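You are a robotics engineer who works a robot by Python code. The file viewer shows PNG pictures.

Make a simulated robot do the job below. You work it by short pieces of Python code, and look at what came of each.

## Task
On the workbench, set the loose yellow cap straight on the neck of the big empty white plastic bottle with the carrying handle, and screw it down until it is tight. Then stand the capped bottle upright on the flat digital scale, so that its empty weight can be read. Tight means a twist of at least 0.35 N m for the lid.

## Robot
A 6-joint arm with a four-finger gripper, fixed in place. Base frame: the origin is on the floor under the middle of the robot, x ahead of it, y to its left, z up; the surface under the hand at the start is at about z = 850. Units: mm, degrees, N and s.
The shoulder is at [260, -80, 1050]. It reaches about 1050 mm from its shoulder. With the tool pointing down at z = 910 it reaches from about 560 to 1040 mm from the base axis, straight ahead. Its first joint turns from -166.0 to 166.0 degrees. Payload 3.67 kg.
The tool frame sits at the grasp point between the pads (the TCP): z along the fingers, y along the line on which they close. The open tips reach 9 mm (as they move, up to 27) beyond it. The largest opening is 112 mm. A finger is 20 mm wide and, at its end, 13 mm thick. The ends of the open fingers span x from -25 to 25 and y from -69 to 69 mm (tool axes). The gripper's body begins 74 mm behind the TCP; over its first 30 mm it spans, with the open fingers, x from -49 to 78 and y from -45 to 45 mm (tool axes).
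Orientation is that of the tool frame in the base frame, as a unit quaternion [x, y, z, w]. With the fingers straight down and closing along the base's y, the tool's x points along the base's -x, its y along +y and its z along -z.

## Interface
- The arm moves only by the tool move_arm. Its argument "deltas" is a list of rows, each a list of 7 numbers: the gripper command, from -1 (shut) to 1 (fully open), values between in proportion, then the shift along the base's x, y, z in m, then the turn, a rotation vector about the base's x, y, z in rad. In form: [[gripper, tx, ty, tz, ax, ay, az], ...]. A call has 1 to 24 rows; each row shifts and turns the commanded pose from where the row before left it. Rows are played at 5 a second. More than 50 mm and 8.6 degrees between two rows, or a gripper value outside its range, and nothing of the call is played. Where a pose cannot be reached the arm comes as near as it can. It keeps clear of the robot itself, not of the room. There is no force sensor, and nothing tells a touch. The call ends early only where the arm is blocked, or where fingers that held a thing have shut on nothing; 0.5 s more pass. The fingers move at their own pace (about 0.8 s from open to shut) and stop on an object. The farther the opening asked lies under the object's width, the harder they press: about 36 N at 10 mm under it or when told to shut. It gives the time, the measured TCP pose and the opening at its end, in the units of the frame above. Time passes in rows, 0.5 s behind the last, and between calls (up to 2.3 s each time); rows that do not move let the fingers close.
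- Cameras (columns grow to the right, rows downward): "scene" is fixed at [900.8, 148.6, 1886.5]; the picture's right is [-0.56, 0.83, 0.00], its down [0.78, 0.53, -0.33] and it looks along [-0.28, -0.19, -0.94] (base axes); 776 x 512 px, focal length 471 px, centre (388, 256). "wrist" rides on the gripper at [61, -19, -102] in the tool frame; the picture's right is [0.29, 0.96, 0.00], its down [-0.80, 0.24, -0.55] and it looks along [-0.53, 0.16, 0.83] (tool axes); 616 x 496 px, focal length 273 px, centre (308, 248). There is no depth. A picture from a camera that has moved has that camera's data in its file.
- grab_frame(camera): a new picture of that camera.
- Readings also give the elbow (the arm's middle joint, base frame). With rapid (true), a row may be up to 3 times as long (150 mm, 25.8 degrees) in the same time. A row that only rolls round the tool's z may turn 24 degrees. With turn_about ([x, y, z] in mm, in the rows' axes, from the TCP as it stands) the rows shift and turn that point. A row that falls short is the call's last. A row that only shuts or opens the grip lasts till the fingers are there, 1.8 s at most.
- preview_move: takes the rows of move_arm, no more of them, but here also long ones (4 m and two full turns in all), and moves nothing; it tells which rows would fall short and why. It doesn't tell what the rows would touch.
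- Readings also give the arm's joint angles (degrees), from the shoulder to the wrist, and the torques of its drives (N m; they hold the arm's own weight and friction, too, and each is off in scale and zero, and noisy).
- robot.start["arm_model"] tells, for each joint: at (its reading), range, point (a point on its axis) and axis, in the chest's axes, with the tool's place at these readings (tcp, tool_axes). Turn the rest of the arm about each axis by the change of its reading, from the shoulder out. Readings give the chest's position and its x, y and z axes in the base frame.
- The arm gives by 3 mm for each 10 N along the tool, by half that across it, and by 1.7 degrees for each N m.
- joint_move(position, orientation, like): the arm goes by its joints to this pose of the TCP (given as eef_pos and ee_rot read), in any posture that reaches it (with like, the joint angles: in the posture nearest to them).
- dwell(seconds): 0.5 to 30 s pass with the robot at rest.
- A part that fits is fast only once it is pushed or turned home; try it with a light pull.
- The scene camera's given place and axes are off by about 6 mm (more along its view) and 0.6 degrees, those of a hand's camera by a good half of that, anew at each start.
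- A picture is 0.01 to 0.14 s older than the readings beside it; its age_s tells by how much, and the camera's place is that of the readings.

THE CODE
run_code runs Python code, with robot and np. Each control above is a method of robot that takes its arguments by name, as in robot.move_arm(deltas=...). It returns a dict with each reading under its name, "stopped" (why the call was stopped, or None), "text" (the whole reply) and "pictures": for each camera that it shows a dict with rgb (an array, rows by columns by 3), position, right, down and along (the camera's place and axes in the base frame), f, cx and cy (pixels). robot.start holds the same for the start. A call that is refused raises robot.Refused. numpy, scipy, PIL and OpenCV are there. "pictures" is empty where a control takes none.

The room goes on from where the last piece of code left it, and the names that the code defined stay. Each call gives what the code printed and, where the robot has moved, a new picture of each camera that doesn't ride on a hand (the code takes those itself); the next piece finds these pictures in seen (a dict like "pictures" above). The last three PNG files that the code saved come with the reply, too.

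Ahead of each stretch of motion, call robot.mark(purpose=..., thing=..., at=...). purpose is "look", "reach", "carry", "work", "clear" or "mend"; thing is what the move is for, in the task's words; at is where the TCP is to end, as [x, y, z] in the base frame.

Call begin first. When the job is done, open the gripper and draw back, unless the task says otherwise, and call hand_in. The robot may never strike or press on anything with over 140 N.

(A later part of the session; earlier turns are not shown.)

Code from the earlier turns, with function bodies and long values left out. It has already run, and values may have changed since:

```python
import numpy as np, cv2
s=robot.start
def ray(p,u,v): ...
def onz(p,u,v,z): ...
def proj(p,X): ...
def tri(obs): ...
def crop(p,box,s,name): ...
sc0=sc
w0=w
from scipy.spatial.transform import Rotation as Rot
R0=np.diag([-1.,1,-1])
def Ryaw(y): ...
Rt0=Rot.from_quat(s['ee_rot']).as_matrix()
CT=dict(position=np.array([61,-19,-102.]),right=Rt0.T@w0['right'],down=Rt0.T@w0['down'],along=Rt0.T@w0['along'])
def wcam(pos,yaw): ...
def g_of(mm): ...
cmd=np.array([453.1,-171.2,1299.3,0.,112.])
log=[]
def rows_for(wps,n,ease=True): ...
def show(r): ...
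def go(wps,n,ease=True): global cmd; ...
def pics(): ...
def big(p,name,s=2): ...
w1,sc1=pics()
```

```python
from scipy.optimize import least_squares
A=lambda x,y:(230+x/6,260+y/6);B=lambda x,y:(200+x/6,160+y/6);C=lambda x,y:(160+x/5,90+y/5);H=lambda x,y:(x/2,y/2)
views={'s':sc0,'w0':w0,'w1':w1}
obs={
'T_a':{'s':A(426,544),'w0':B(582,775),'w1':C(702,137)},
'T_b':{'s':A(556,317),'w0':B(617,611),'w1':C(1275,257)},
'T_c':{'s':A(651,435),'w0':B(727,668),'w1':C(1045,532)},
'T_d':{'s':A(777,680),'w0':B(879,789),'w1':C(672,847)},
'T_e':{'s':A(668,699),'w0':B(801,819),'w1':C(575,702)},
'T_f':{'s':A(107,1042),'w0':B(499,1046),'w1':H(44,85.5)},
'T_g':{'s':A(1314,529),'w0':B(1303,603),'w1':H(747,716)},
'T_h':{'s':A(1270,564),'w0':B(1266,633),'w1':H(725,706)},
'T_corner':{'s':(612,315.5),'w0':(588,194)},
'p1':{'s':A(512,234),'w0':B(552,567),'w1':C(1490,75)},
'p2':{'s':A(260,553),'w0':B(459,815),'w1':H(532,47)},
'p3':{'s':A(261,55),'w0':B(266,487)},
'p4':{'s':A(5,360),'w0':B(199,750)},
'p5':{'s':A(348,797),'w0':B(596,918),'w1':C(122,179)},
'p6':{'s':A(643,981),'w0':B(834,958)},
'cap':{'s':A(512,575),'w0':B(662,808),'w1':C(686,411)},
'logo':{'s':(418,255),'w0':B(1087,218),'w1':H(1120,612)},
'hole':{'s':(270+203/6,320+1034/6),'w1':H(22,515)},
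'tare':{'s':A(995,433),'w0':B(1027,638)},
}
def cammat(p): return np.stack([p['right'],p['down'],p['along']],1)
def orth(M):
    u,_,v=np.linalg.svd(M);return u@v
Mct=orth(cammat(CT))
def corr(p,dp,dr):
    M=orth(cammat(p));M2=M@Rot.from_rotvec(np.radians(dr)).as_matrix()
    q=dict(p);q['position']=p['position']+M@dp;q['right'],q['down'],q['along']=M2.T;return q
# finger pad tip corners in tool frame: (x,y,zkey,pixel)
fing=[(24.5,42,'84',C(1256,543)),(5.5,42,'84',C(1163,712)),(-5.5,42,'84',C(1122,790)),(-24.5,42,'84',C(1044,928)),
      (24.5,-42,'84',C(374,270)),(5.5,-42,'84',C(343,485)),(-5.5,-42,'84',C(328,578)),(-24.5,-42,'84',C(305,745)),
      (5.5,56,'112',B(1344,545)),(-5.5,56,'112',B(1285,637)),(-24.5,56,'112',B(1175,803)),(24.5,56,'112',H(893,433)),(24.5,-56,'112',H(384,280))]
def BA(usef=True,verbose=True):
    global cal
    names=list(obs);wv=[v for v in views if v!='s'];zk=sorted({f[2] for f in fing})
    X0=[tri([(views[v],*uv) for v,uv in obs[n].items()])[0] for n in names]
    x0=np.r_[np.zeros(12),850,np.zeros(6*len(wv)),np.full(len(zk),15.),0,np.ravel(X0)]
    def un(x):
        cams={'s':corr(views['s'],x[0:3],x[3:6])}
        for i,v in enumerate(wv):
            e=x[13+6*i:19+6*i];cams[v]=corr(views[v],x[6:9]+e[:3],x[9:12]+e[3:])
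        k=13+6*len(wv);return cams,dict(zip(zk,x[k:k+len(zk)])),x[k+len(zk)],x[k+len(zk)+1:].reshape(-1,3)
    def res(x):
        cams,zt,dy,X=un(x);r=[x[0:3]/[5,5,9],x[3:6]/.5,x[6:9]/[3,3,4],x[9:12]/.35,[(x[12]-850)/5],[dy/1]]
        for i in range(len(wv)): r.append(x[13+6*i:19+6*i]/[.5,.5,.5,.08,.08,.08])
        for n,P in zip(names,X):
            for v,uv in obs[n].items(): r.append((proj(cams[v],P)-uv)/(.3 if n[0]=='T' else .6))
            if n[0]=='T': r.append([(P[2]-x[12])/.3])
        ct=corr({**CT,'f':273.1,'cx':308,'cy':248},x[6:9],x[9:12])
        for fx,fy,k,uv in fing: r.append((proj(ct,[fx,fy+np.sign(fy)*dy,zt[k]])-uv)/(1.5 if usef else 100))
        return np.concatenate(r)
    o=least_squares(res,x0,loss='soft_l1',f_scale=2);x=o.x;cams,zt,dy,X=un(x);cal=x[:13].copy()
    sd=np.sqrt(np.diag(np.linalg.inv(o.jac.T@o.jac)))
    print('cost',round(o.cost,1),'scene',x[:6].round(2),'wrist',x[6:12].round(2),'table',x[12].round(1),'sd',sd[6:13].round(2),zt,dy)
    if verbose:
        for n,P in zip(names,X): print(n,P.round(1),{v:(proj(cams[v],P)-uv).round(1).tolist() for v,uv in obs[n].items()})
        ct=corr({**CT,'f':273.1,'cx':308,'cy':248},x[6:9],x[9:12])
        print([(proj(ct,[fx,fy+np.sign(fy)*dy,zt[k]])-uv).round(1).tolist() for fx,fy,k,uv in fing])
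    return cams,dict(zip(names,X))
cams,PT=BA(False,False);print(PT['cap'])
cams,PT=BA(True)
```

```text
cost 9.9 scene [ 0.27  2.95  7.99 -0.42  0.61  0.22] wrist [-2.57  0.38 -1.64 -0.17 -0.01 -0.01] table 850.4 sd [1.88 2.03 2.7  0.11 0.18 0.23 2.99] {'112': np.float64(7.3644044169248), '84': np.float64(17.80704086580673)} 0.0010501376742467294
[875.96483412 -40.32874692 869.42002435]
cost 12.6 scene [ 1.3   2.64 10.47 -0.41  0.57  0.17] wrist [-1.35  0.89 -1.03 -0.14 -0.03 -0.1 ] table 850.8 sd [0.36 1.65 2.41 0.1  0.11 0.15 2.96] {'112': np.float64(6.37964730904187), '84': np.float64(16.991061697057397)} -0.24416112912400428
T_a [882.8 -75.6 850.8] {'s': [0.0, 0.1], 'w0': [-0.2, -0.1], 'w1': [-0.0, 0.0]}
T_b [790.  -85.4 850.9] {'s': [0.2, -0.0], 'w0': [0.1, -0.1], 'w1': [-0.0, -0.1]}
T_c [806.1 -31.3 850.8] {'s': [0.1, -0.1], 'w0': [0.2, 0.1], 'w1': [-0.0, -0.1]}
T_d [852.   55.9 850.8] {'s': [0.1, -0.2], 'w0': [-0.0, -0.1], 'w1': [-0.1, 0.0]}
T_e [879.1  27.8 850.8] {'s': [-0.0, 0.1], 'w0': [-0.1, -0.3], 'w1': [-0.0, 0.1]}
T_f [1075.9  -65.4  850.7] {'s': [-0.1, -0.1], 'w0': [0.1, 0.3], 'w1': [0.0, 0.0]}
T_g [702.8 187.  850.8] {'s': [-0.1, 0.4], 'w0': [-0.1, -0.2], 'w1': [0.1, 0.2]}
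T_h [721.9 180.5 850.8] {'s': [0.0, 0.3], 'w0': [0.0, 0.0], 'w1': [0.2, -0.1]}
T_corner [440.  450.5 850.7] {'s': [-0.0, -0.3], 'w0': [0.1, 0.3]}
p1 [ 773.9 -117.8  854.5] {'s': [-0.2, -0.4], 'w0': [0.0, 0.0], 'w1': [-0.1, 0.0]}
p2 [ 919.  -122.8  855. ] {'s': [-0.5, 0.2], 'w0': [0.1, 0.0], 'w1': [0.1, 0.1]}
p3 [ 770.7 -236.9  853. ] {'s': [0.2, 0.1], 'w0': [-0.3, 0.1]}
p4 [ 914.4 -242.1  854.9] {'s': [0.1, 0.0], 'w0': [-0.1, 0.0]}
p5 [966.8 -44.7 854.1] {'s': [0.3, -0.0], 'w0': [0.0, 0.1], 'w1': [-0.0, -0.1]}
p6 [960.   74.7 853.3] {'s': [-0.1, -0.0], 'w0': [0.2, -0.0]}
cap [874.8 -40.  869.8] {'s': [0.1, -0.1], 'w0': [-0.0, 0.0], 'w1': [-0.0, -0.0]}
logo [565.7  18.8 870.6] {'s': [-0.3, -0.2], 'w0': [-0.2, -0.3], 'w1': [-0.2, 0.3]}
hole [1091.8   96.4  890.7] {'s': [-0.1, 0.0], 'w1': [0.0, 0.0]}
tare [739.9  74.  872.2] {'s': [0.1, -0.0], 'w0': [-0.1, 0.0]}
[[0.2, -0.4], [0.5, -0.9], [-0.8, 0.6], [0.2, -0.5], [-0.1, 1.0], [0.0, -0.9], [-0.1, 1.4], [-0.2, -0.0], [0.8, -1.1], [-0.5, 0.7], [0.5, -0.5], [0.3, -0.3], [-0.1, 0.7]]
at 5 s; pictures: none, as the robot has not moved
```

```python
c=cams['w1']
print('cap dia',np.linalg.norm(onz(c,*C(538,405),869)-onz(c,*C(833,405),869)))
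robot.mark(purpose='reach',thing='yellow cap',at=[875,-40,880])
r=go([(875.5,-40.5,925,90,76),(876.4,-39.5,878,90,70)],7)
w2,sc2=pics();big(w2,'w.png');print(w2['position'])
def cw(p): return corr(p,cal[6:9],cal[9:12])
def cs(p): return corr(p,cal[0:3],cal[3:6])
print({n:proj(cw(w2),PT[n]).round(1).tolist() for n in PT})
```

```text
cap dia 46.34349615267223
{'stopped': None, 't': 6.8, 'eef_pos': [875.2, -39.2, 879.0], 'ee_rot': [-0.707, 0.708, 0.001, 0.0], 'opening': 69.9, 'joint angles': [-10.2, 40.9, 0.0, 91.9, 0.1, 47.1, -79.9], 'joint torques': [1.48, -31.77, -0.3, -11.85, -1.18, -0.04, 0.0]}
  yaw/pitch/roll [8.992e+01 8.000e-02 8.000e-02] cmd [876.4 -39.5 878.   90.   70. ]
[ 895.3 -100.5  982.9]
{'T_a': [321.5, 135.6], 'T_b': [505.3, 172.9], 'T_c': [420.8, 251.0], 'T_d': [304.9, 329.5], 'T_e': [277.9, 294.8], 'T_f': [-185.3, 2.7], 'T_g': [403.0, 433.0], 'T_h': [389.6, 428.0], 'T_corner': [466.8, 517.8], 'p1': [592.4, 115.8], 'p2': [263.8, -37.6], 'p3': [1090.9, -493.2], 'p4': [539.1, -1566.7], 'p5': [128.3, 149.3], 'p6': [149.9, 319.7], 'cap': [315.6, 225.0], 'logo': [674.0, 391.1], 'hole': [-131.8, 350.4], 'tare': [437.1, 394.6]}
at 7 s; pictures: scene, w.png
```

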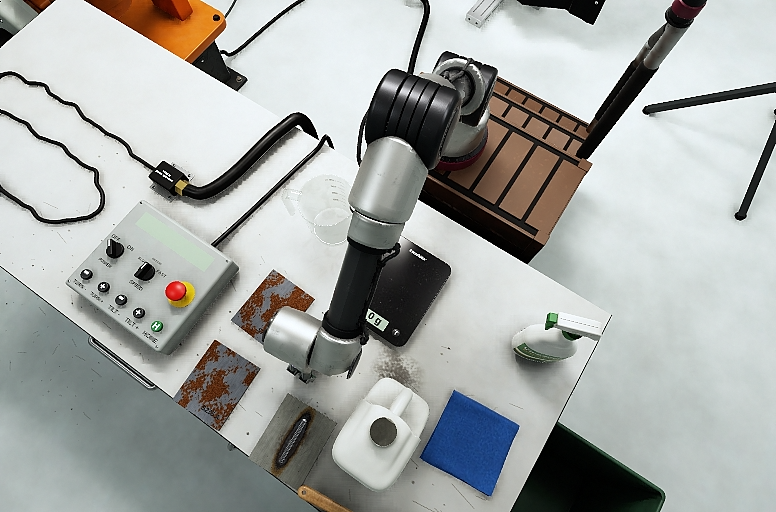

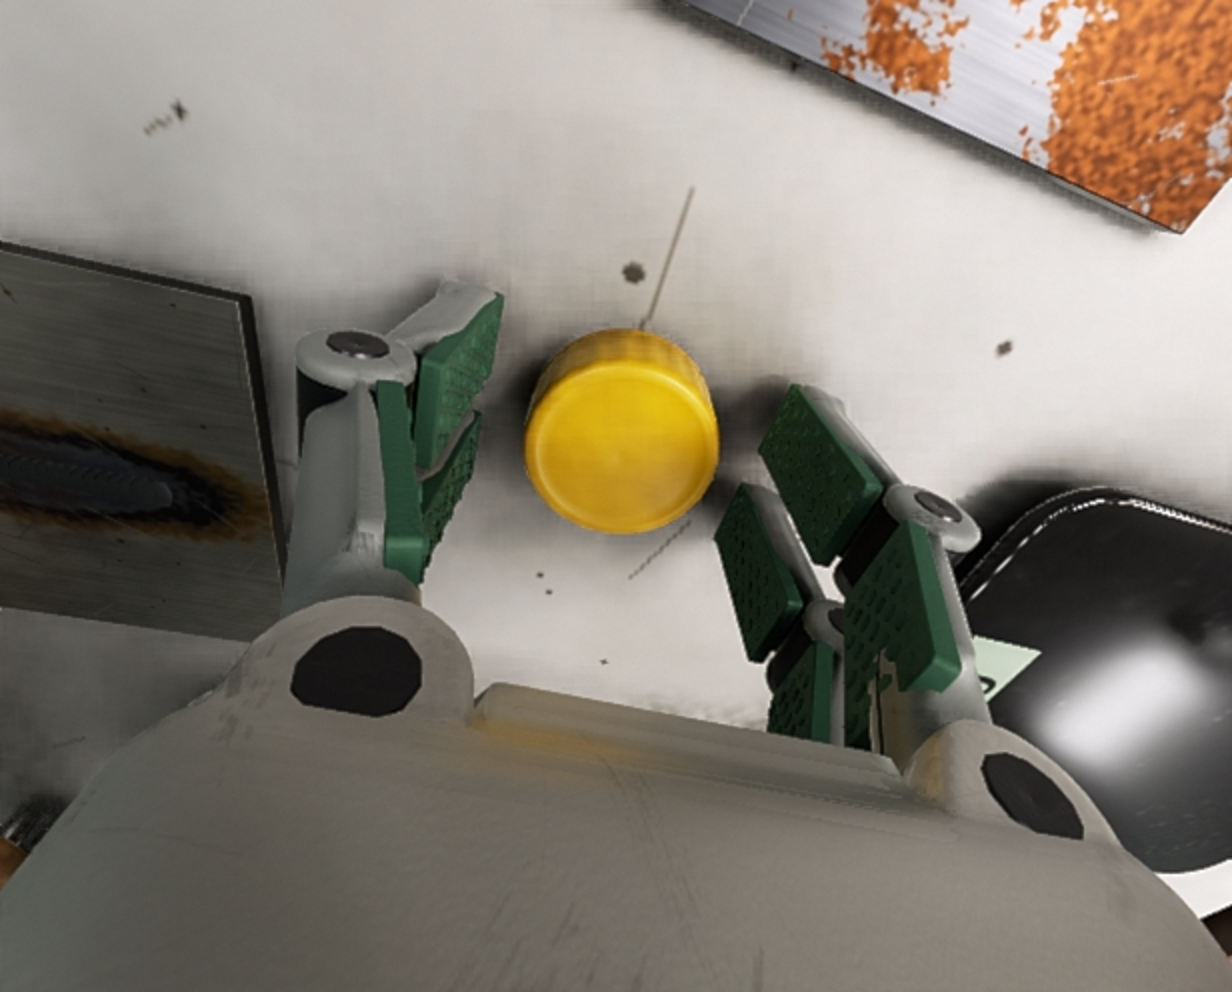

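```python
views['w2']=w2
for n,uv in {'T_a':H(633.5,272),'T_b':H(1004.5,348),'T_d':H(604,661.5),'T_e':H(548.5,592),'p1':H(1184,233),'p5':H(239,301),'cap':H(622,456)}.items(): obs[n]['w2']=uv
fing+= [(24.5,35,'70',H(792,383)),(5.5,35,'70',H(757,451)),(-5.5,35,'70',H(742,484)),(-24.5,35,'70',H(713,539)),(24.5,-35,'70',H(504,294)),(-5.5,-35,'70',H(482,412))]
import inspect
def BA(usef=True,verbose=True):
    global cal
    names=list(obs);wv=[v for v in views if v!='s'];zk=sorted({f[2] for f in fing})
    X0=[tri([(views[v],*uv) for v,uv in obs[n].items()])[0] for n in names]
    x0=np.r_[np.zeros(12),850,np.zeros(6*len(wv)),np.full(len(zk),15.),0,np.ravel(X0)]
    def un(x):
        cams={'s':corr(views['s'],x[0:3],x[3:6])}
        for i,v in enumerate(wv):
            e=x[13+6*i:19+6*i];cams[v]=corr(views[v],x[6:9]+e[:3],x[9:12]+e[3:])
        k=13+6*len(wv);return cams,dict(zip(zk,x[k:k+len(zk)])),x[k+len(zk)],x[k+len(zk)+1:].reshape(-1,3)
    def res(x):
        cams,zt,dy,X=un(x);r=[x[0:3]/[5,5,9],x[3:6]/.5,x[6:9]/[3,3,4],x[9:12]/.35,[(x[12]-850)/5],[dy/1],[(zt['112']-8.5)/1.5]]
        for i in range(len(wv)): r.append(x[13+6*i:19+6*i]/[1,1,1,.12,.12,.12])
        for n,P in zip(names,X):
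            for v,uv in obs[n].items(): r.append((proj(cams[v],P)-uv)/(.3 if n[0]=='T' else .6))
            if n[0]=='T': r.append([(P[2]-x[12])/.3])
        ct=corr({**CT,'f':273.1,'cx':308,'cy':248},x[6:9],x[9:12])
        for fx,fy,k,uv in fing: r.append((proj(ct,[fx,fy+np.sign(fy)*dy,zt[k]])-uv)/(1.0 if usef else 100))
        return np.concatenate(r)
    o=least_squares(res,x0,loss='soft_l1',f_scale=2);x=o.x;cams,zt,dy,X=un(x);cal=x[:13].copy()
    sd=np.sqrt(np.diag(np.linalg.inv(o.jac.T@o.jac)))
    print('cost',round(o.cost,1),'scene',x[:6].round(2),'wrist',x[6:12].round(2),'table',x[12].round(1),'sd',sd[6:13].round(2),zt,dy)
    if verbose:
        for n,P in zip(names,X): print(n,P.round(1),{v:(proj(cams[v],P)-uv).round(1).tolist() for v,uv in obs[n].items()})
    return cams,dict(zip(names,X))
cams,PT=BA(True,False)
def ctool(): return corr({**CT,'f':273.1,'cx':308,'cy':248},cal[6:9],cal[9:12])
def toolpose(c):
    ct=ctool();R=cammat(c)@cammat(ct).T;return c['position']-R@ct['position'],R
for v in ('w0','w1','w2'): print(v,toolpose(cams[v])[0].round(1))
p,R=toolpose(cams['w2']);print('cap',PT['cap'].round(1),'in tool',(R.T@(PT['cap']-p)).round(1))
```

```text
cost 20.9 scene [ 2.11  2.53 11.41 -0.48  0.49  0.04] wrist [-1.34 -0.14  0.37 -0.22 -0.   -0.25] table 849.9 sd [0.36 0.81 1.28 0.12 0.13 0.12 1.73] {'112': np.float64(8.09811571931142), '70': np.float64(21.95410576807362), '84': np.float64(18.585831406414925)} -0.2013637384632278
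w0 [ 454.4 -171.1 1299.9]
w1 [867.2 -48.3 978.1]
w2 [875.3 -39.4 880.2]
cap [875.7 -39.5 870.3] in tool [ 0.1 -0.4  9.9]
at 7 s; pictures: none, as the robot has not moved
```

```python
r=robot.move_arm(deltas=[[-1,0,0,0,0,0,0]]);cmd[4]=0;show(r)
w3,sc3=pics();crop(w3,(200,120,440,320),6,'w.png')
```

```text
{'stopped': None, 't': 8.1, 'eef_pos': [875.5, -39.0, 879.2], 'ee_rot': [-0.707, 0.707, 0.003, -0.001], 'opening': 46.6, 'joint angles': [-10.2, 41.0, 0.0, 91.6, 0.2, 47.5, -80.0], 'joint torques': [1.82, -31.75, -0.22, -12.23, -1.09, 0.0, -0.09]}
  yaw/pitch/roll [90.    0.32  0.16] cmd [876.4 -39.5 878.   90.    0. ]
at 8 s; pictures: scene, w.png
```

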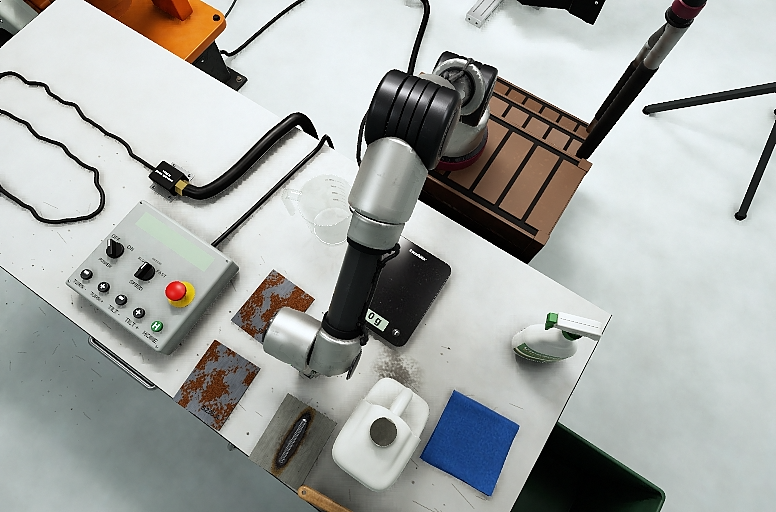

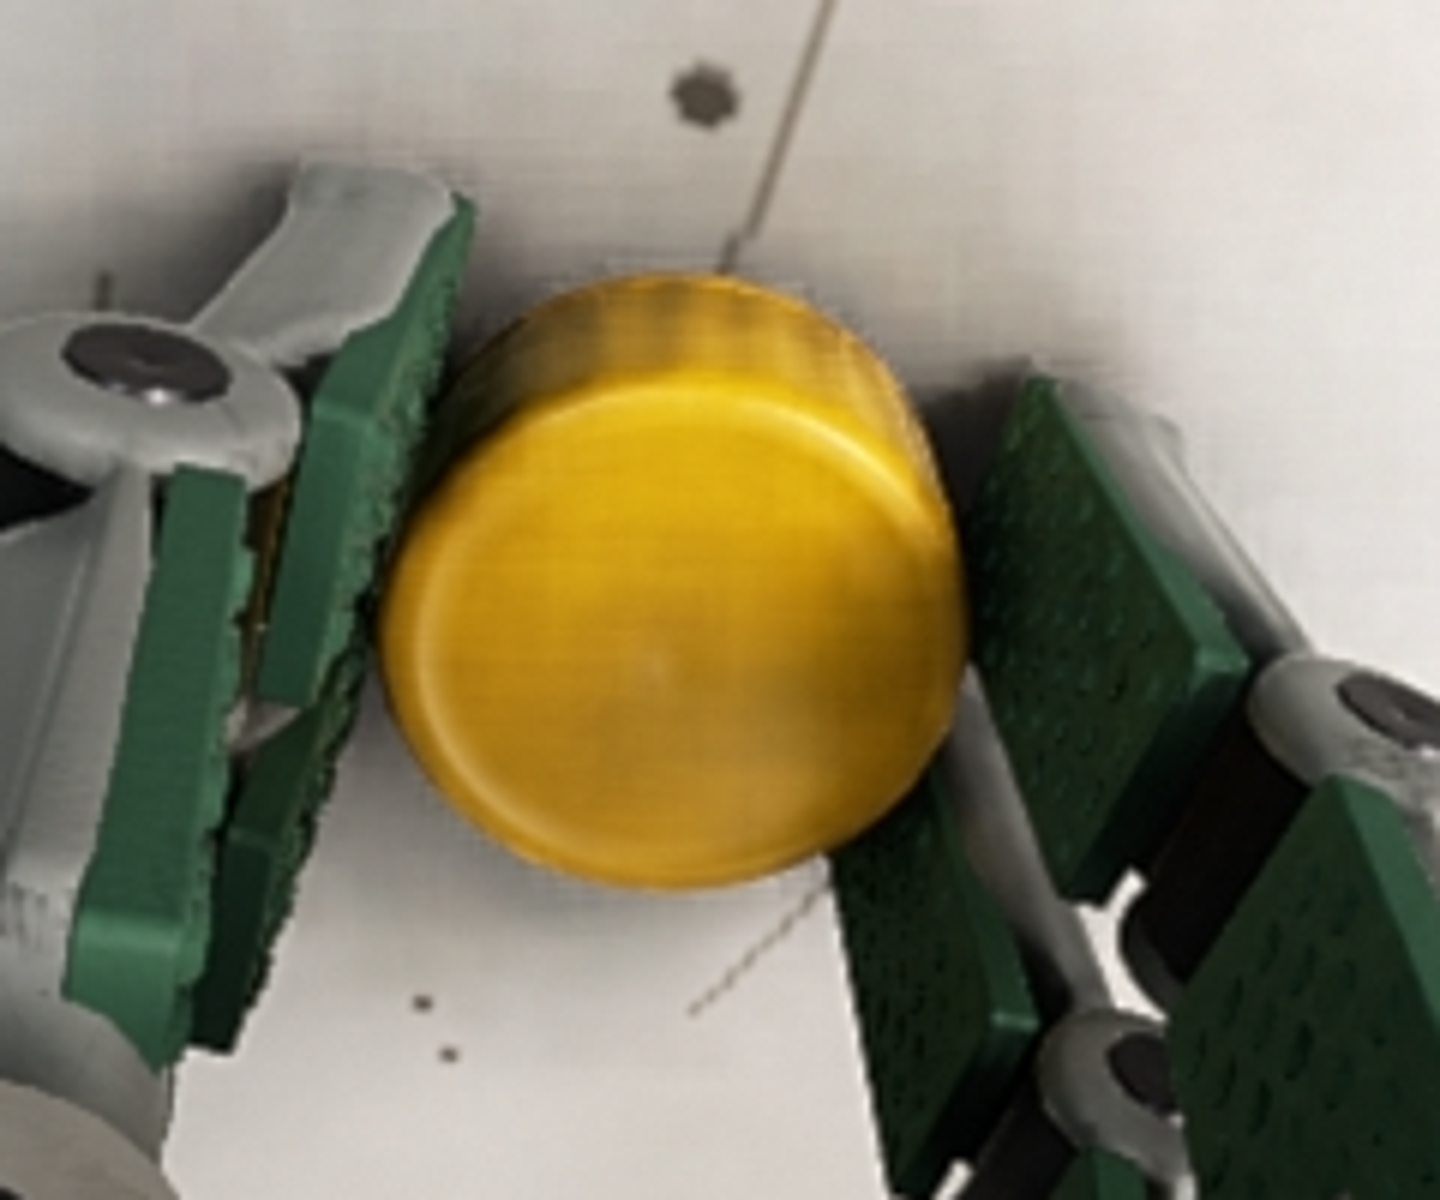

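```python
for z in (1100,1125,1150): print(onz(cs(sc0),383.6,432,z))
robot.mark(purpose='carry',thing='yellow cap',at=[916,156,1145])
r=go([(876.4,-39.5,960,96,0),(878,-25,1150,148,0),(888,108,1232,188,0)],20)
w4,sc4=pics();big(w4,'w.png');print(w4['position'])
```

```text
[ 915.89496591  160.34391192 1100.        ]
[ 915.33224917  159.99611707 1125.        ]
[ 914.76953243  159.64832221 1150.        ]
Traceback (most recent call last):
  File "code10", line 4, in <module>
    r=go([(876.4,-39.5,960,96,0),(878,-25,1150,148,0),(888,108,1232,188,0)],20)
  File "code4", line 22, in go
    r=robot.move_arm(deltas=rows); cmd=Q[-1].copy(); log.append((cmd.copy(),r)); show(r)
Refused: row 9 steps farther than a row can; nothing moved
at 8 s; pictures: scene
```

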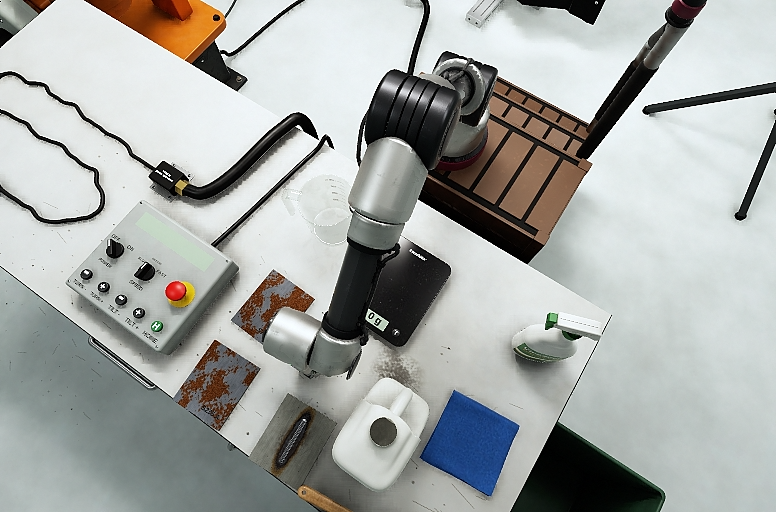

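```python
wp=[(876.4,-39.5,960,103,0),(878,-25,1150,148,0),(888,110,1232,186,0)]
rows,Q=rows_for(wp,20);print(np.abs(np.diff(Q[:,3])).max(),np.linalg.norm(np.diff(Q[:,:3],axis=0),axis=1).max())
r=go(wp,20)
w4,sc4=pics();big(w4,'w.png');print(w4['position'])
```

```text
7.425061752673528 31.422320273528932
{'stopped': None, 't': 12.6, 'eef_pos': [888.6, 110.1, 1232.1], 'ee_rot': [0.999, 0.051, -0.002, 0.0], 'opening': 46.6, 'joint angles': [-22.8, 37.4, 0.0, 42.0, 0.0, 100.8, -163.1], 'joint torques': [1.81, -32.68, -0.25, -13.46, -1.43, -0.06, -0.04]}
  yaw/pitch/roll [-1.7416e+02  2.3000e-01 -1.0000e-02] cmd [ 888.  110. 1232.  186.    0.]
[ 949.5  134.5 1335.1]
at 13 s; pictures: scene, w.png
```

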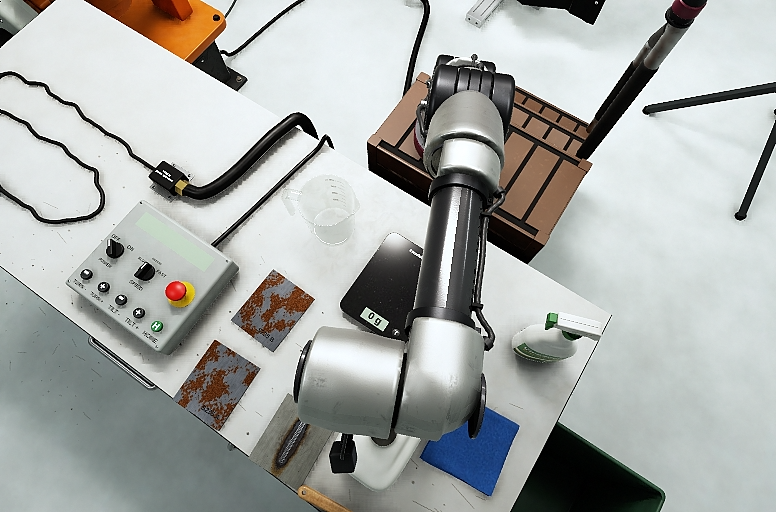

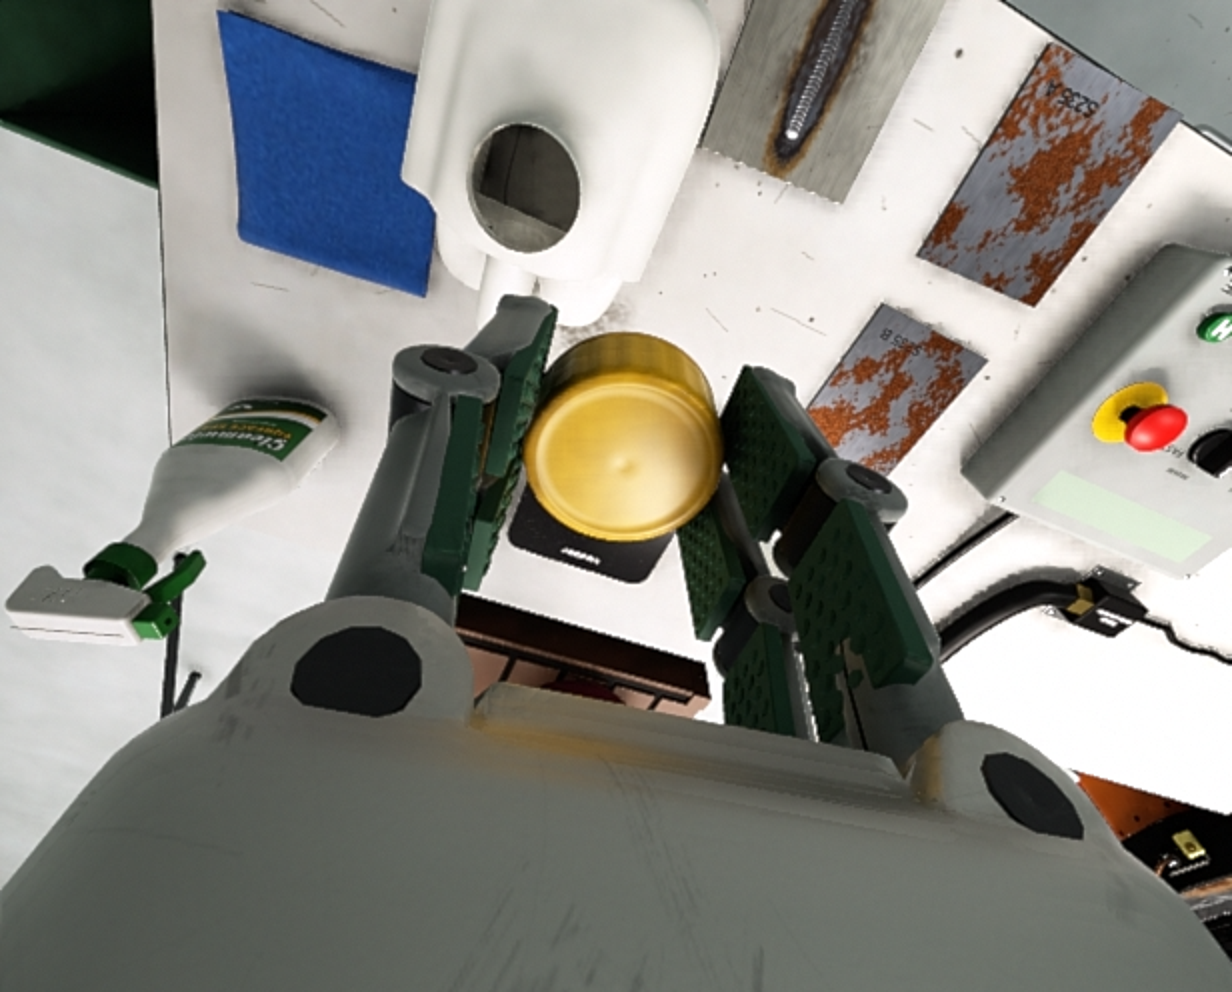

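```python
c=cw(w4)
print({n:proj(c,PT[n]).round(1).tolist() for n in PT})
crop(w4,(190,30,350,170),9,'a.png')
crop(w4,(330,10,570,230),6,'b.png')
crop(sc0,(360,408,410,458),24,'c.png')
```

```text
{'T_a': [405.4, 159.8], 'T_b': [382.4, 206.1], 'T_c': [361.9, 188.7], 'T_d': [330.1, 146.7], 'T_e': [352.1, 138.0], 'T_f': [478.8, 26.7], 'T_g': [233.9, 194.3], 'T_h': [239.8, 186.7], 'T_corner': [86.9, 254.5], 'p1': [392.9, 219.7], 'p2': [441.5, 151.5], 'p3': [440.5, 240.0], 'p4': [493.8, 179.9], 'p5': [420.4, 103.1], 'p6': [349.8, 72.6], 'cap': [388.3, 159.6], 'logo': [291.0, 278.3], 'hole': [391.9, -66.3], 'tare': [296.1, 203.7]}
at 13 s; pictures: a.png, b.png, c.png
```

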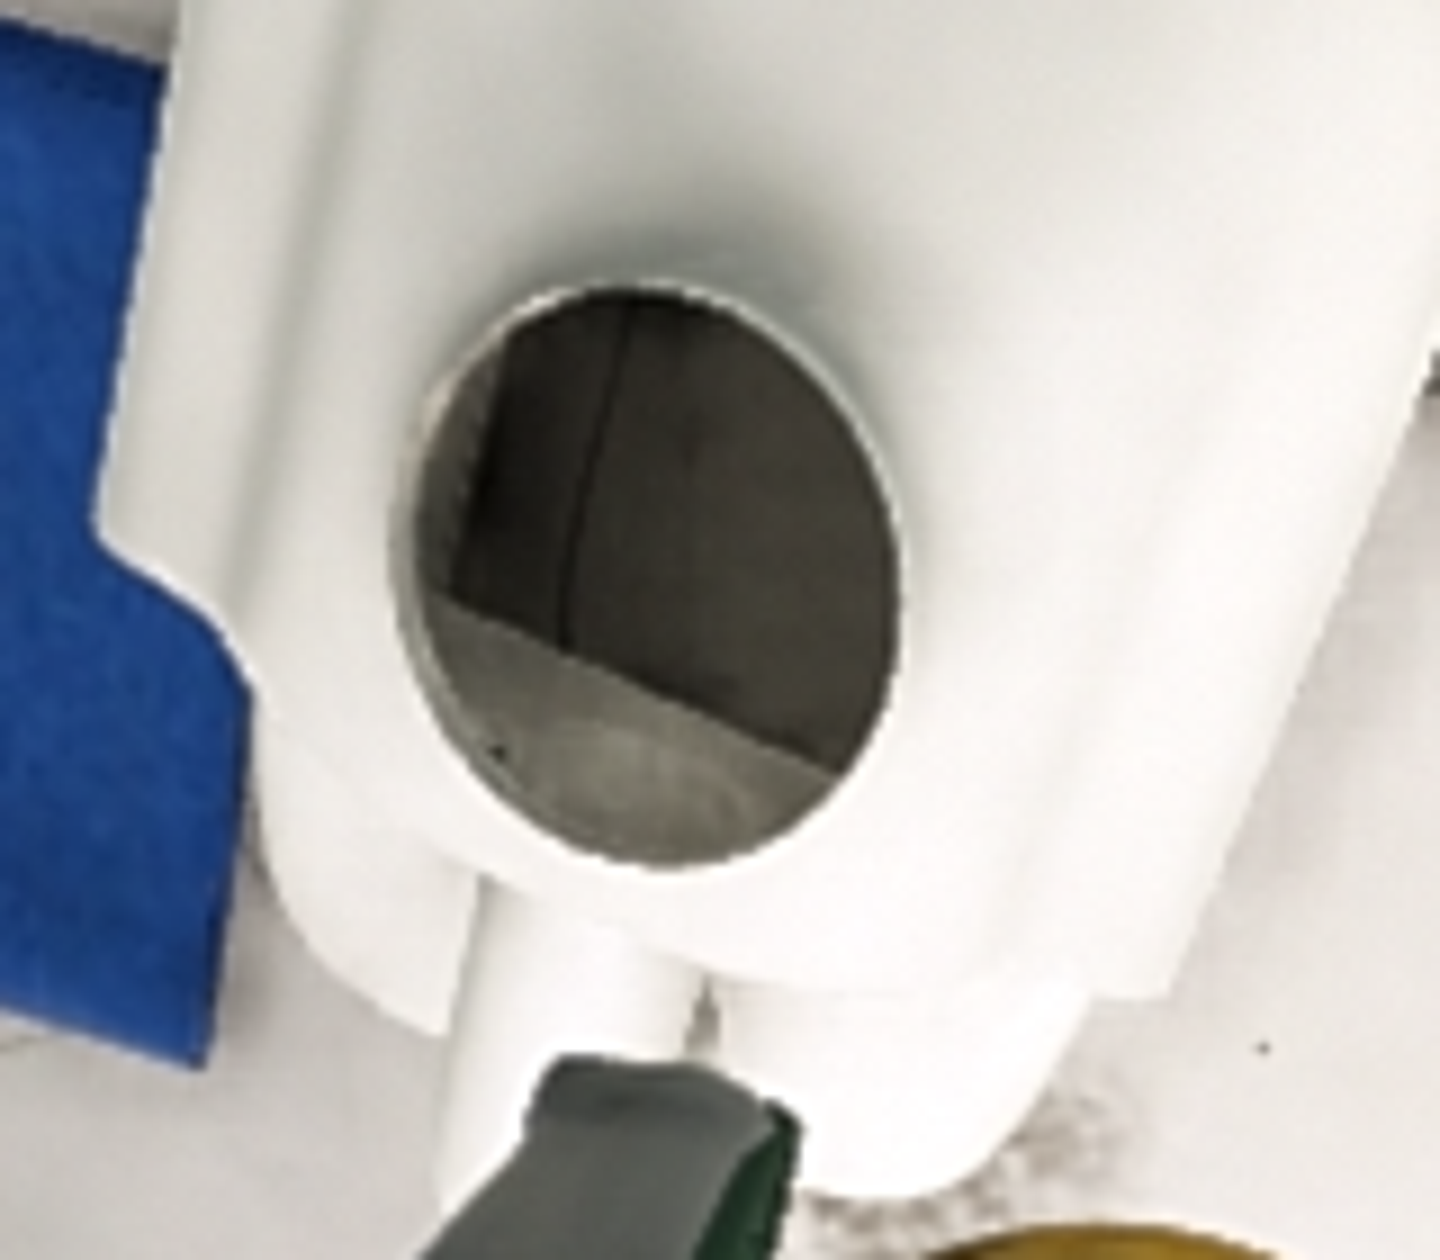

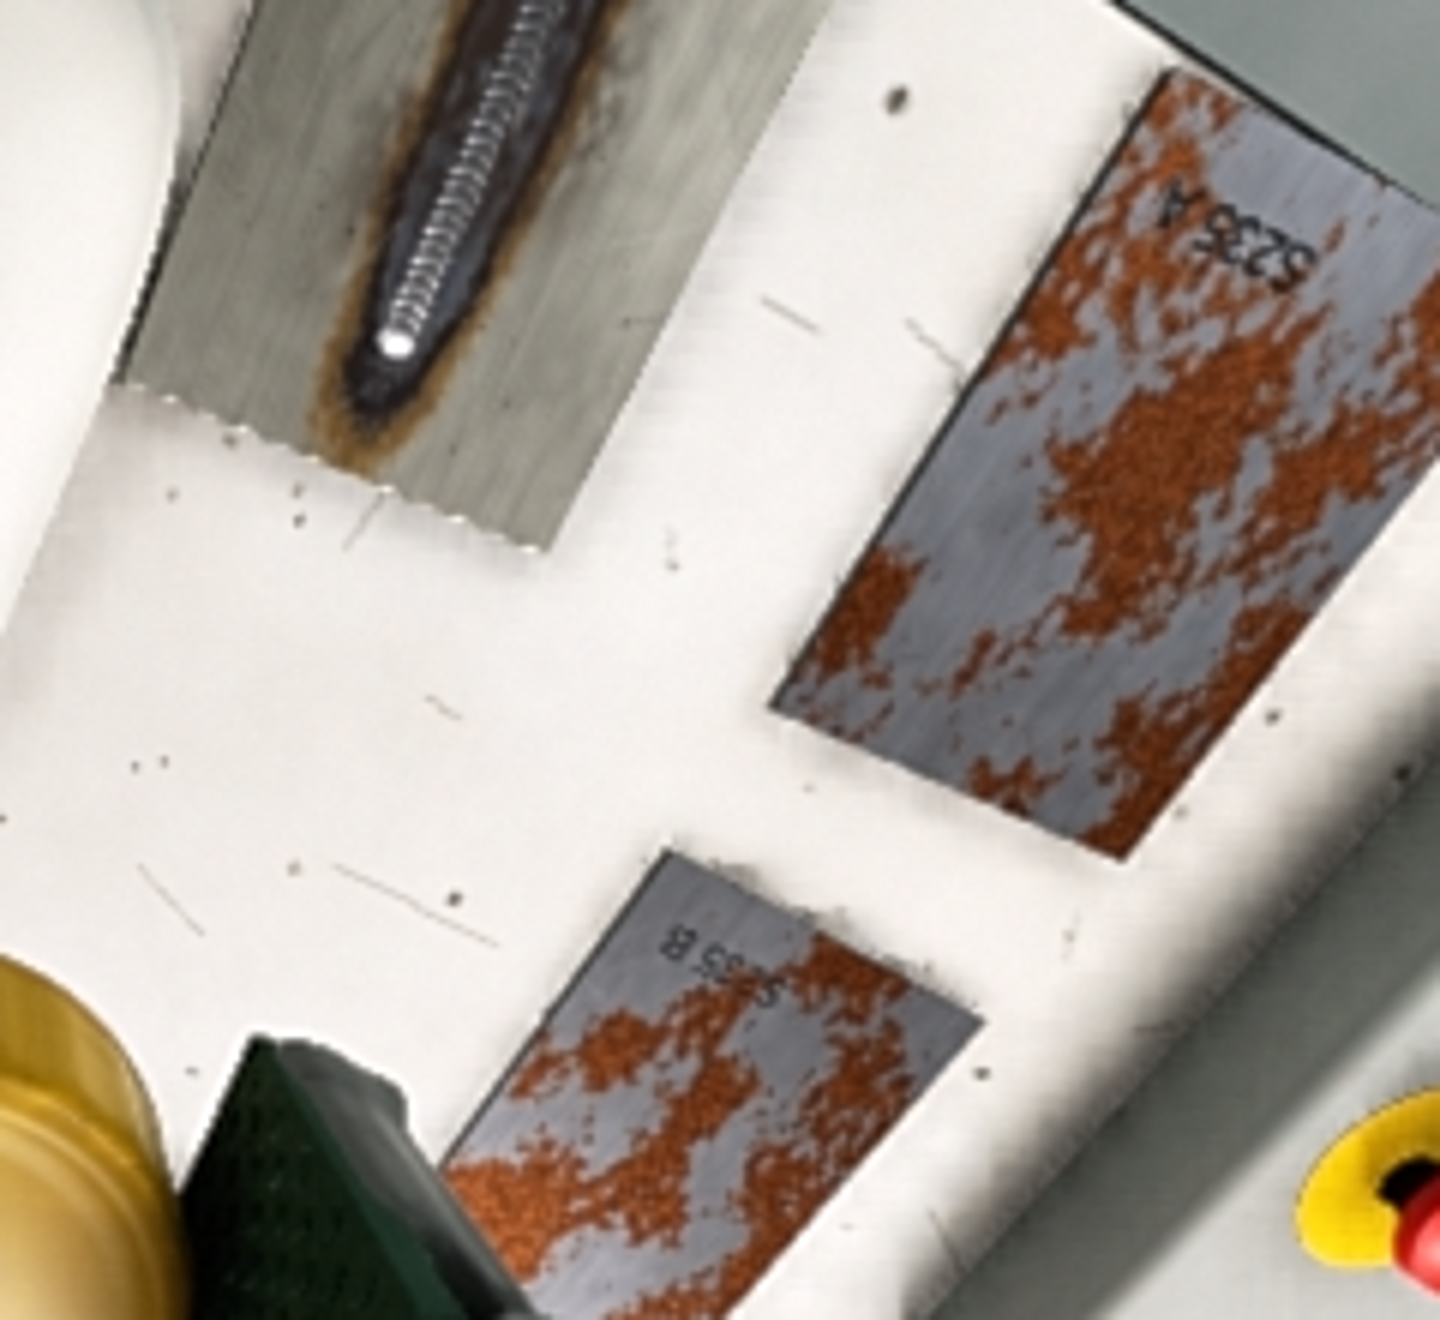

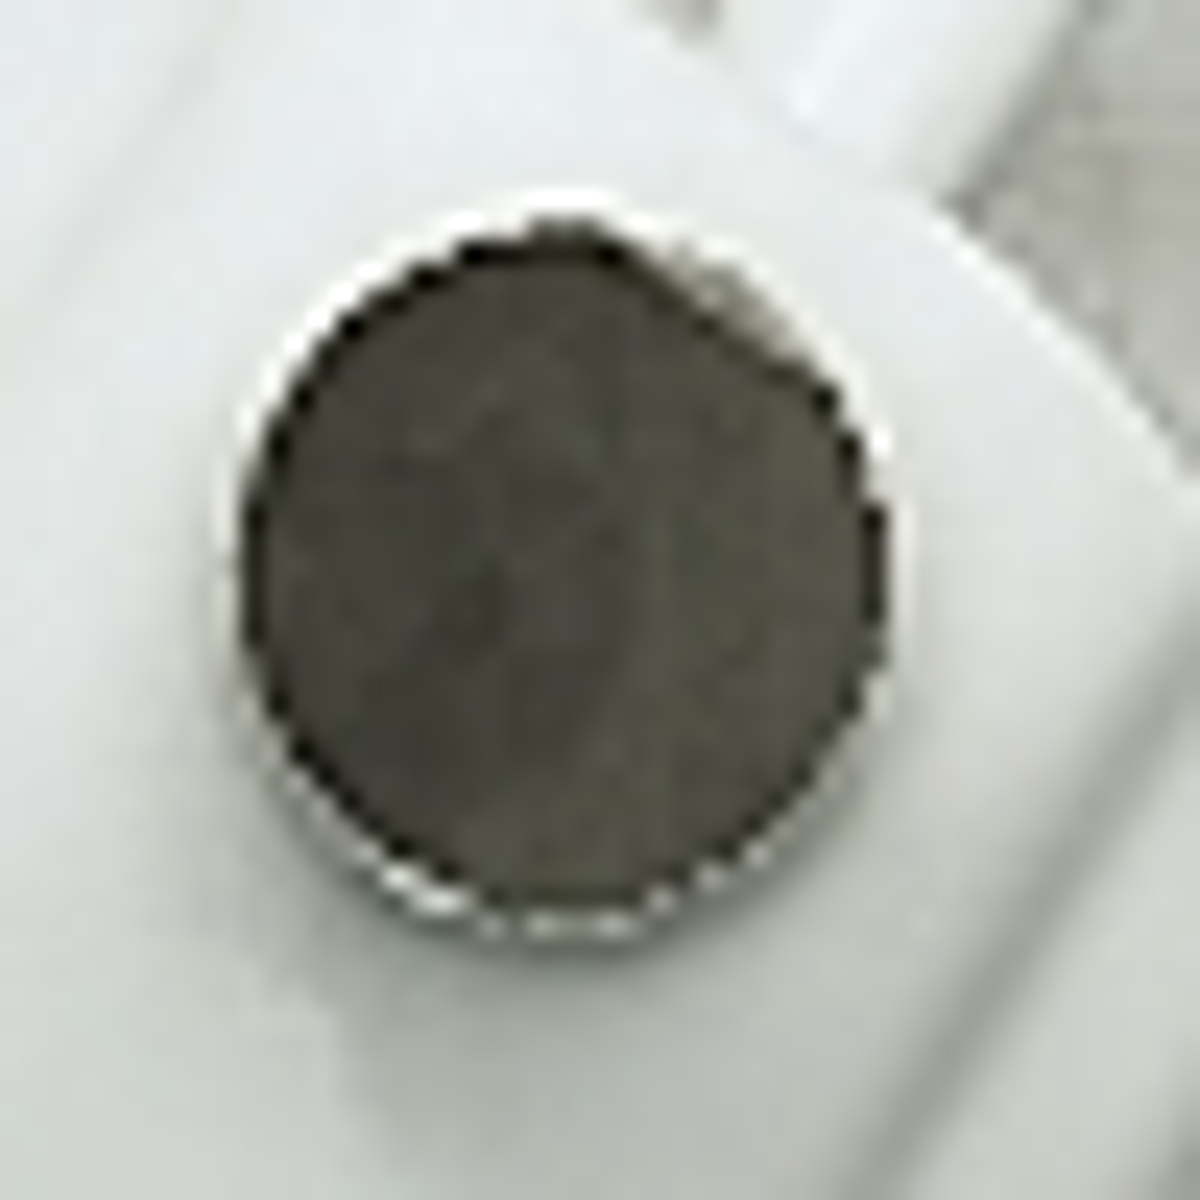

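```python
D=lambda x,y:(330+x/6,10+y/6);E=lambda x,y:(190+x/9,30+y/9);F=lambda x,y:(360+x/24,408+y/24)
views['w4']=w4
for n,uv in {'T_a':D(454,898),'T_c':D(192,1072),'T_d':E(1263,1048),'T_e':D(135,767),'T_f':D(897,100),'p2':D(670,851),'p4':D(987,1020),'p5':D(547,554),'logo':H(581,556.5)}.items(): obs[n]['w4']=uv
obs['cl1']={'s':A(1345,777),'w4':E(203,1070)}
obs['q1']={'s':A(183,652),'w4':D(772,708),'w0':B(438,869)}
obs['T_i']={'s':A(2,310),'w4':D(981,1073),'w0':B(171,714)}
obs['sh1']={'s':A(1146,1075),'w4':E(97,535)}
obs['sh2']={'s':A(790,830),'w4':E(1167,998)}
cams,PT=BA(True,True)
for v in views:
    if v!='s': print(v,toolpose(cams[v])[0].round(1))
rim={'w4':[E(*q) for q in [(630,289),(740,315),(830,400),(885,510),(901,620),(880,720),(835,785),(760,847),(670,870),(560,838),(470,755),(412,650),(391,540),(408,440),(460,360),(540,307)]],
's':[F(*q) for q in [(565,222),(700,252),(835,385),(890,560),(850,722),(720,860),(570,908),(420,868),(290,745),(240,570),(285,395),(420,265)]]}
def circ(P):
    P=np.array(P)[:,:2];a=np.linalg.lstsq(np.c_[2*P,np.ones(len(P))],(P**2).sum(1),rcond=None)[0];r=np.sqrt(a[2]+a[0]**2+a[1]**2)
    return np.round([a[0],a[1],2*r,np.std(np.linalg.norm(P-a[:2],axis=1))],2)
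for z in (1090,1100,1110,1115,1120,1130):
    print(z,{v:circ([onz(cams[v],*q,z) for q in rim[v]]).tolist() for v in rim})
```

```text
cost 23.4 scene [ 2.79  2.43 10.74 -0.49  0.46  0.09] wrist [-1.32 -0.19  0.35 -0.24 -0.01 -0.26] table 849.9 sd [0.3  0.8  1.27 0.1  0.11 0.11 1.68] {'112': np.float64(8.116274743208969), '70': np.float64(21.97153047622956), '84': np.float64(18.59740171377957)} -0.19506039942163816
T_a [884.1 -75.1 849.9] {'s': [0.0, 0.1], 'w0': [-0.2, -0.2], 'w1': [-0.0, -0.0], 'w2': [0.0, 0.1], 'w4': [0.0, 0.0]}
T_b [791.4 -85.  849.9] {'s': [0.2, 0.1], 'w0': [0.1, -0.0], 'w1': [-0.1, -0.0], 'w2': [0.1, -0.0]}
T_c [807.2 -30.9 849.9] {'s': [0.1, -0.0], 'w0': [0.1, 0.1], 'w1': [0.0, -0.0], 'w4': [0.1, -0.0]}
T_d [852.9  56.4 849.9] {'s': [0.1, -0.2], 'w0': [-0.0, -0.2], 'w1': [-0.0, -0.0], 'w2': [-0.1, 0.0], 'w4': [-0.0, 0.0]}
T_e [880.1  28.3 850. ] {'s': [-0.0, 0.1], 'w0': [-0.2, -0.3], 'w1': [-0.0, -0.1], 'w2': [0.0, 0.1], 'w4': [-0.1, -0.0]}
T_f [1077.2  -64.5  849.9] {'s': [-0.0, -0.1], 'w0': [0.2, 0.2], 'w1': [0.0, -0.0], 'w4': [0.0, -0.0]}
T_g [703.4 187.3 849.9] {'s': [-0.1, 0.4], 'w0': [-0.1, -0.3], 'w1': [0.1, 0.1]}
T_h [722.6 180.8 850. ] {'s': [0.0, 0.3], 'w0': [0.0, -0.0], 'w1': [0.2, -0.1]}
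T_corner [440.3 450.1 849.8] {'s': [-0.1, -0.3], 'w0': [0.1, 0.4]}
p1 [ 775.5 -117.4  854.6] {'s': [-0.3, -0.4], 'w0': [-0.0, 0.4], 'w1': [0.3, 0.1], 'w2': [-0.2, -0.0]}
p2 [ 920.2 -122.1  854.6] {'s': [-0.5, 0.2], 'w0': [0.1, 0.0], 'w1': [0.2, 0.1], 'w4': [0.2, -0.2]}
p3 [ 772.1 -236.7  852. ] {'s': [0.3, 0.1], 'w0': [-0.3, 0.1]}
p4 [ 916.3 -241.8  854.3] {'s': [-0.1, 0.1], 'w0': [-0.2, 0.1], 'w4': [-0.2, 0.0]}
p5 [968.  -44.1 854.7] {'s': [0.2, -0.1], 'w0': [-0.0, 0.4], 'w1': [-0.7, -0.0], 'w2': [0.2, -0.1], 'w4': [-0.5, 0.4]}
p6 [960.9  75.5 852.8] {'s': [-0.2, -0.0], 'w0': [0.2, -0.1]}
cap [875.9 -39.6 870.4] {'s': [-0.0, -0.2], 'w0': [-0.0, 0.3], 'w1': [-0.1, 0.5], 'w2': [0.0, -0.3]}
logo [566.4  18.9 869.3] {'s': [-0.2, -0.2], 'w0': [-0.2, -0.4], 'w1': [-0.2, 0.4], 'w4': [0.3, -0.0]}
hole [1092.8   97.4  890.2] {'s': [-0.1, 0.0], 'w1': [0.0, 0.0]}
tare [740.7  74.3 871.3] {'s': [0.1, -0.0], 'w0': [-0.1, 0.0]}
cl1 [770.6 241.1 851.1] {'s': [0.1, 0.2], 'w4': [0.1, 0.1]}
q1 [ 961.6 -124.2  851.1] {'s': [-0.2, -0.3], 'w4': [-0.4, -0.2], 'w0': [-0.4, 0.3]}
T_i [ 902.3 -256.4  849.9] {'s': [-0.0, -0.0], 'w4': [0.0, -0.0], 'w0': [0.1, -0.0]}
sh1 [ 892.3  218.  1051.7] {'s': [-0.0, -0.1], 'w4': [-0.0, -0.0]}
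sh2 [ 893.6  101.4 1051.4] {'s': [0.1, 0.0], 'w4': [0.1, 0.0]}
w0 [ 454.3 -171.1 1300. ]
w1 [867.3 -48.4 978.2]
w2 [875.5 -39.5 880.3]
w4 [ 890.   109.6 1233.1]
1090 {'w4': [914.25, 161.65, 44.08, 0.24], 's': [915.62, 160.11, 41.83, 0.17]}
1100 {'w4': [915.67, 160.59, 42.27, 0.23], 's': [915.4, 159.99, 41.29, 0.17]}
1110 {'w4': [917.08, 159.53, 40.47, 0.22], 's': [915.17, 159.86, 40.76, 0.17]}
1115 {'w4': [917.79, 159.0, 39.57, 0.22], 's': [915.06, 159.8, 40.49, 0.17]}
1120 {'w4': [918.5, 158.47, 38.67, 0.21], 's': [914.95, 159.74, 40.23, 0.17]}
1130 {'w4': [919.91, 157.41, 36.86, 0.2], 's': [914.73, 159.61, 39.7, 0.16]}
at 13 s; pictures: none, as the robot has not moved
```

```python
r=go([(910,153,1200,191.5,0),(914.4,160.5,1170,193,0)],7)
w5,sc5=pics();big(w5,'w.png');print(w5['position'])
crop(w5,(230,110,400,290),8,'a.png')
c=cw(w5);print({n:proj(c,PT[n]).round(1).tolist() for n in PT})
```

```text
{'stopped': None, 't': 14.6, 'eef_pos': [912.9, 160.3, 1170.9], 'ee_rot': [0.994, 0.112, -0.001, 0.0], 'opening': 46.6, 'joint angles': [-25.9, 43.6, 0.0, 39.9, 0.0, 96.4, -166.9], 'joint torques': [1.84, -34.85, 0.1, -13.73, -1.48, 0.07, -0.14]}
  yaw/pitch/roll [-1.6714e+02  1.1000e-01 -1.0000e-02] cmd [ 914.4  160.5 1170.   193.     0. ]
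[ 971.2  193.3 1275. ]
{'T_a': [420.2, 211.0], 'T_b': [390.0, 251.8], 'T_c': [372.1, 233.3], 'T_d': [346.4, 189.7], 'T_e': [370.3, 184.1], 'T_f': [513.2, 96.1], 'T_g': [237.5, 224.2], 'T_h': [245.0, 217.4], 'T_corner': [63.2, 267.2], 'p1': [398.5, 265.9], 'p2': [457.2, 208.0], 'p3': [441.8, 289.1], 'p4': [502.8, 239.6], 'p5': [444.4, 159.9], 'p6': [378.5, 121.4], 'cap': [404.5, 210.7], 'logo': [285.9, 312.3], 'hole': [447.7, -2.5], 'tare': [303.1, 242.1], 'cl1': [221.3, 177.6], 'q1': [476.6, 187.5], 'T_i': [500.4, 247.2], 'sh1': [234.1, 149.5], 'sh2': [355.7, 214.1]}
at 15 s; pictures: scene, w.png, a.png
```

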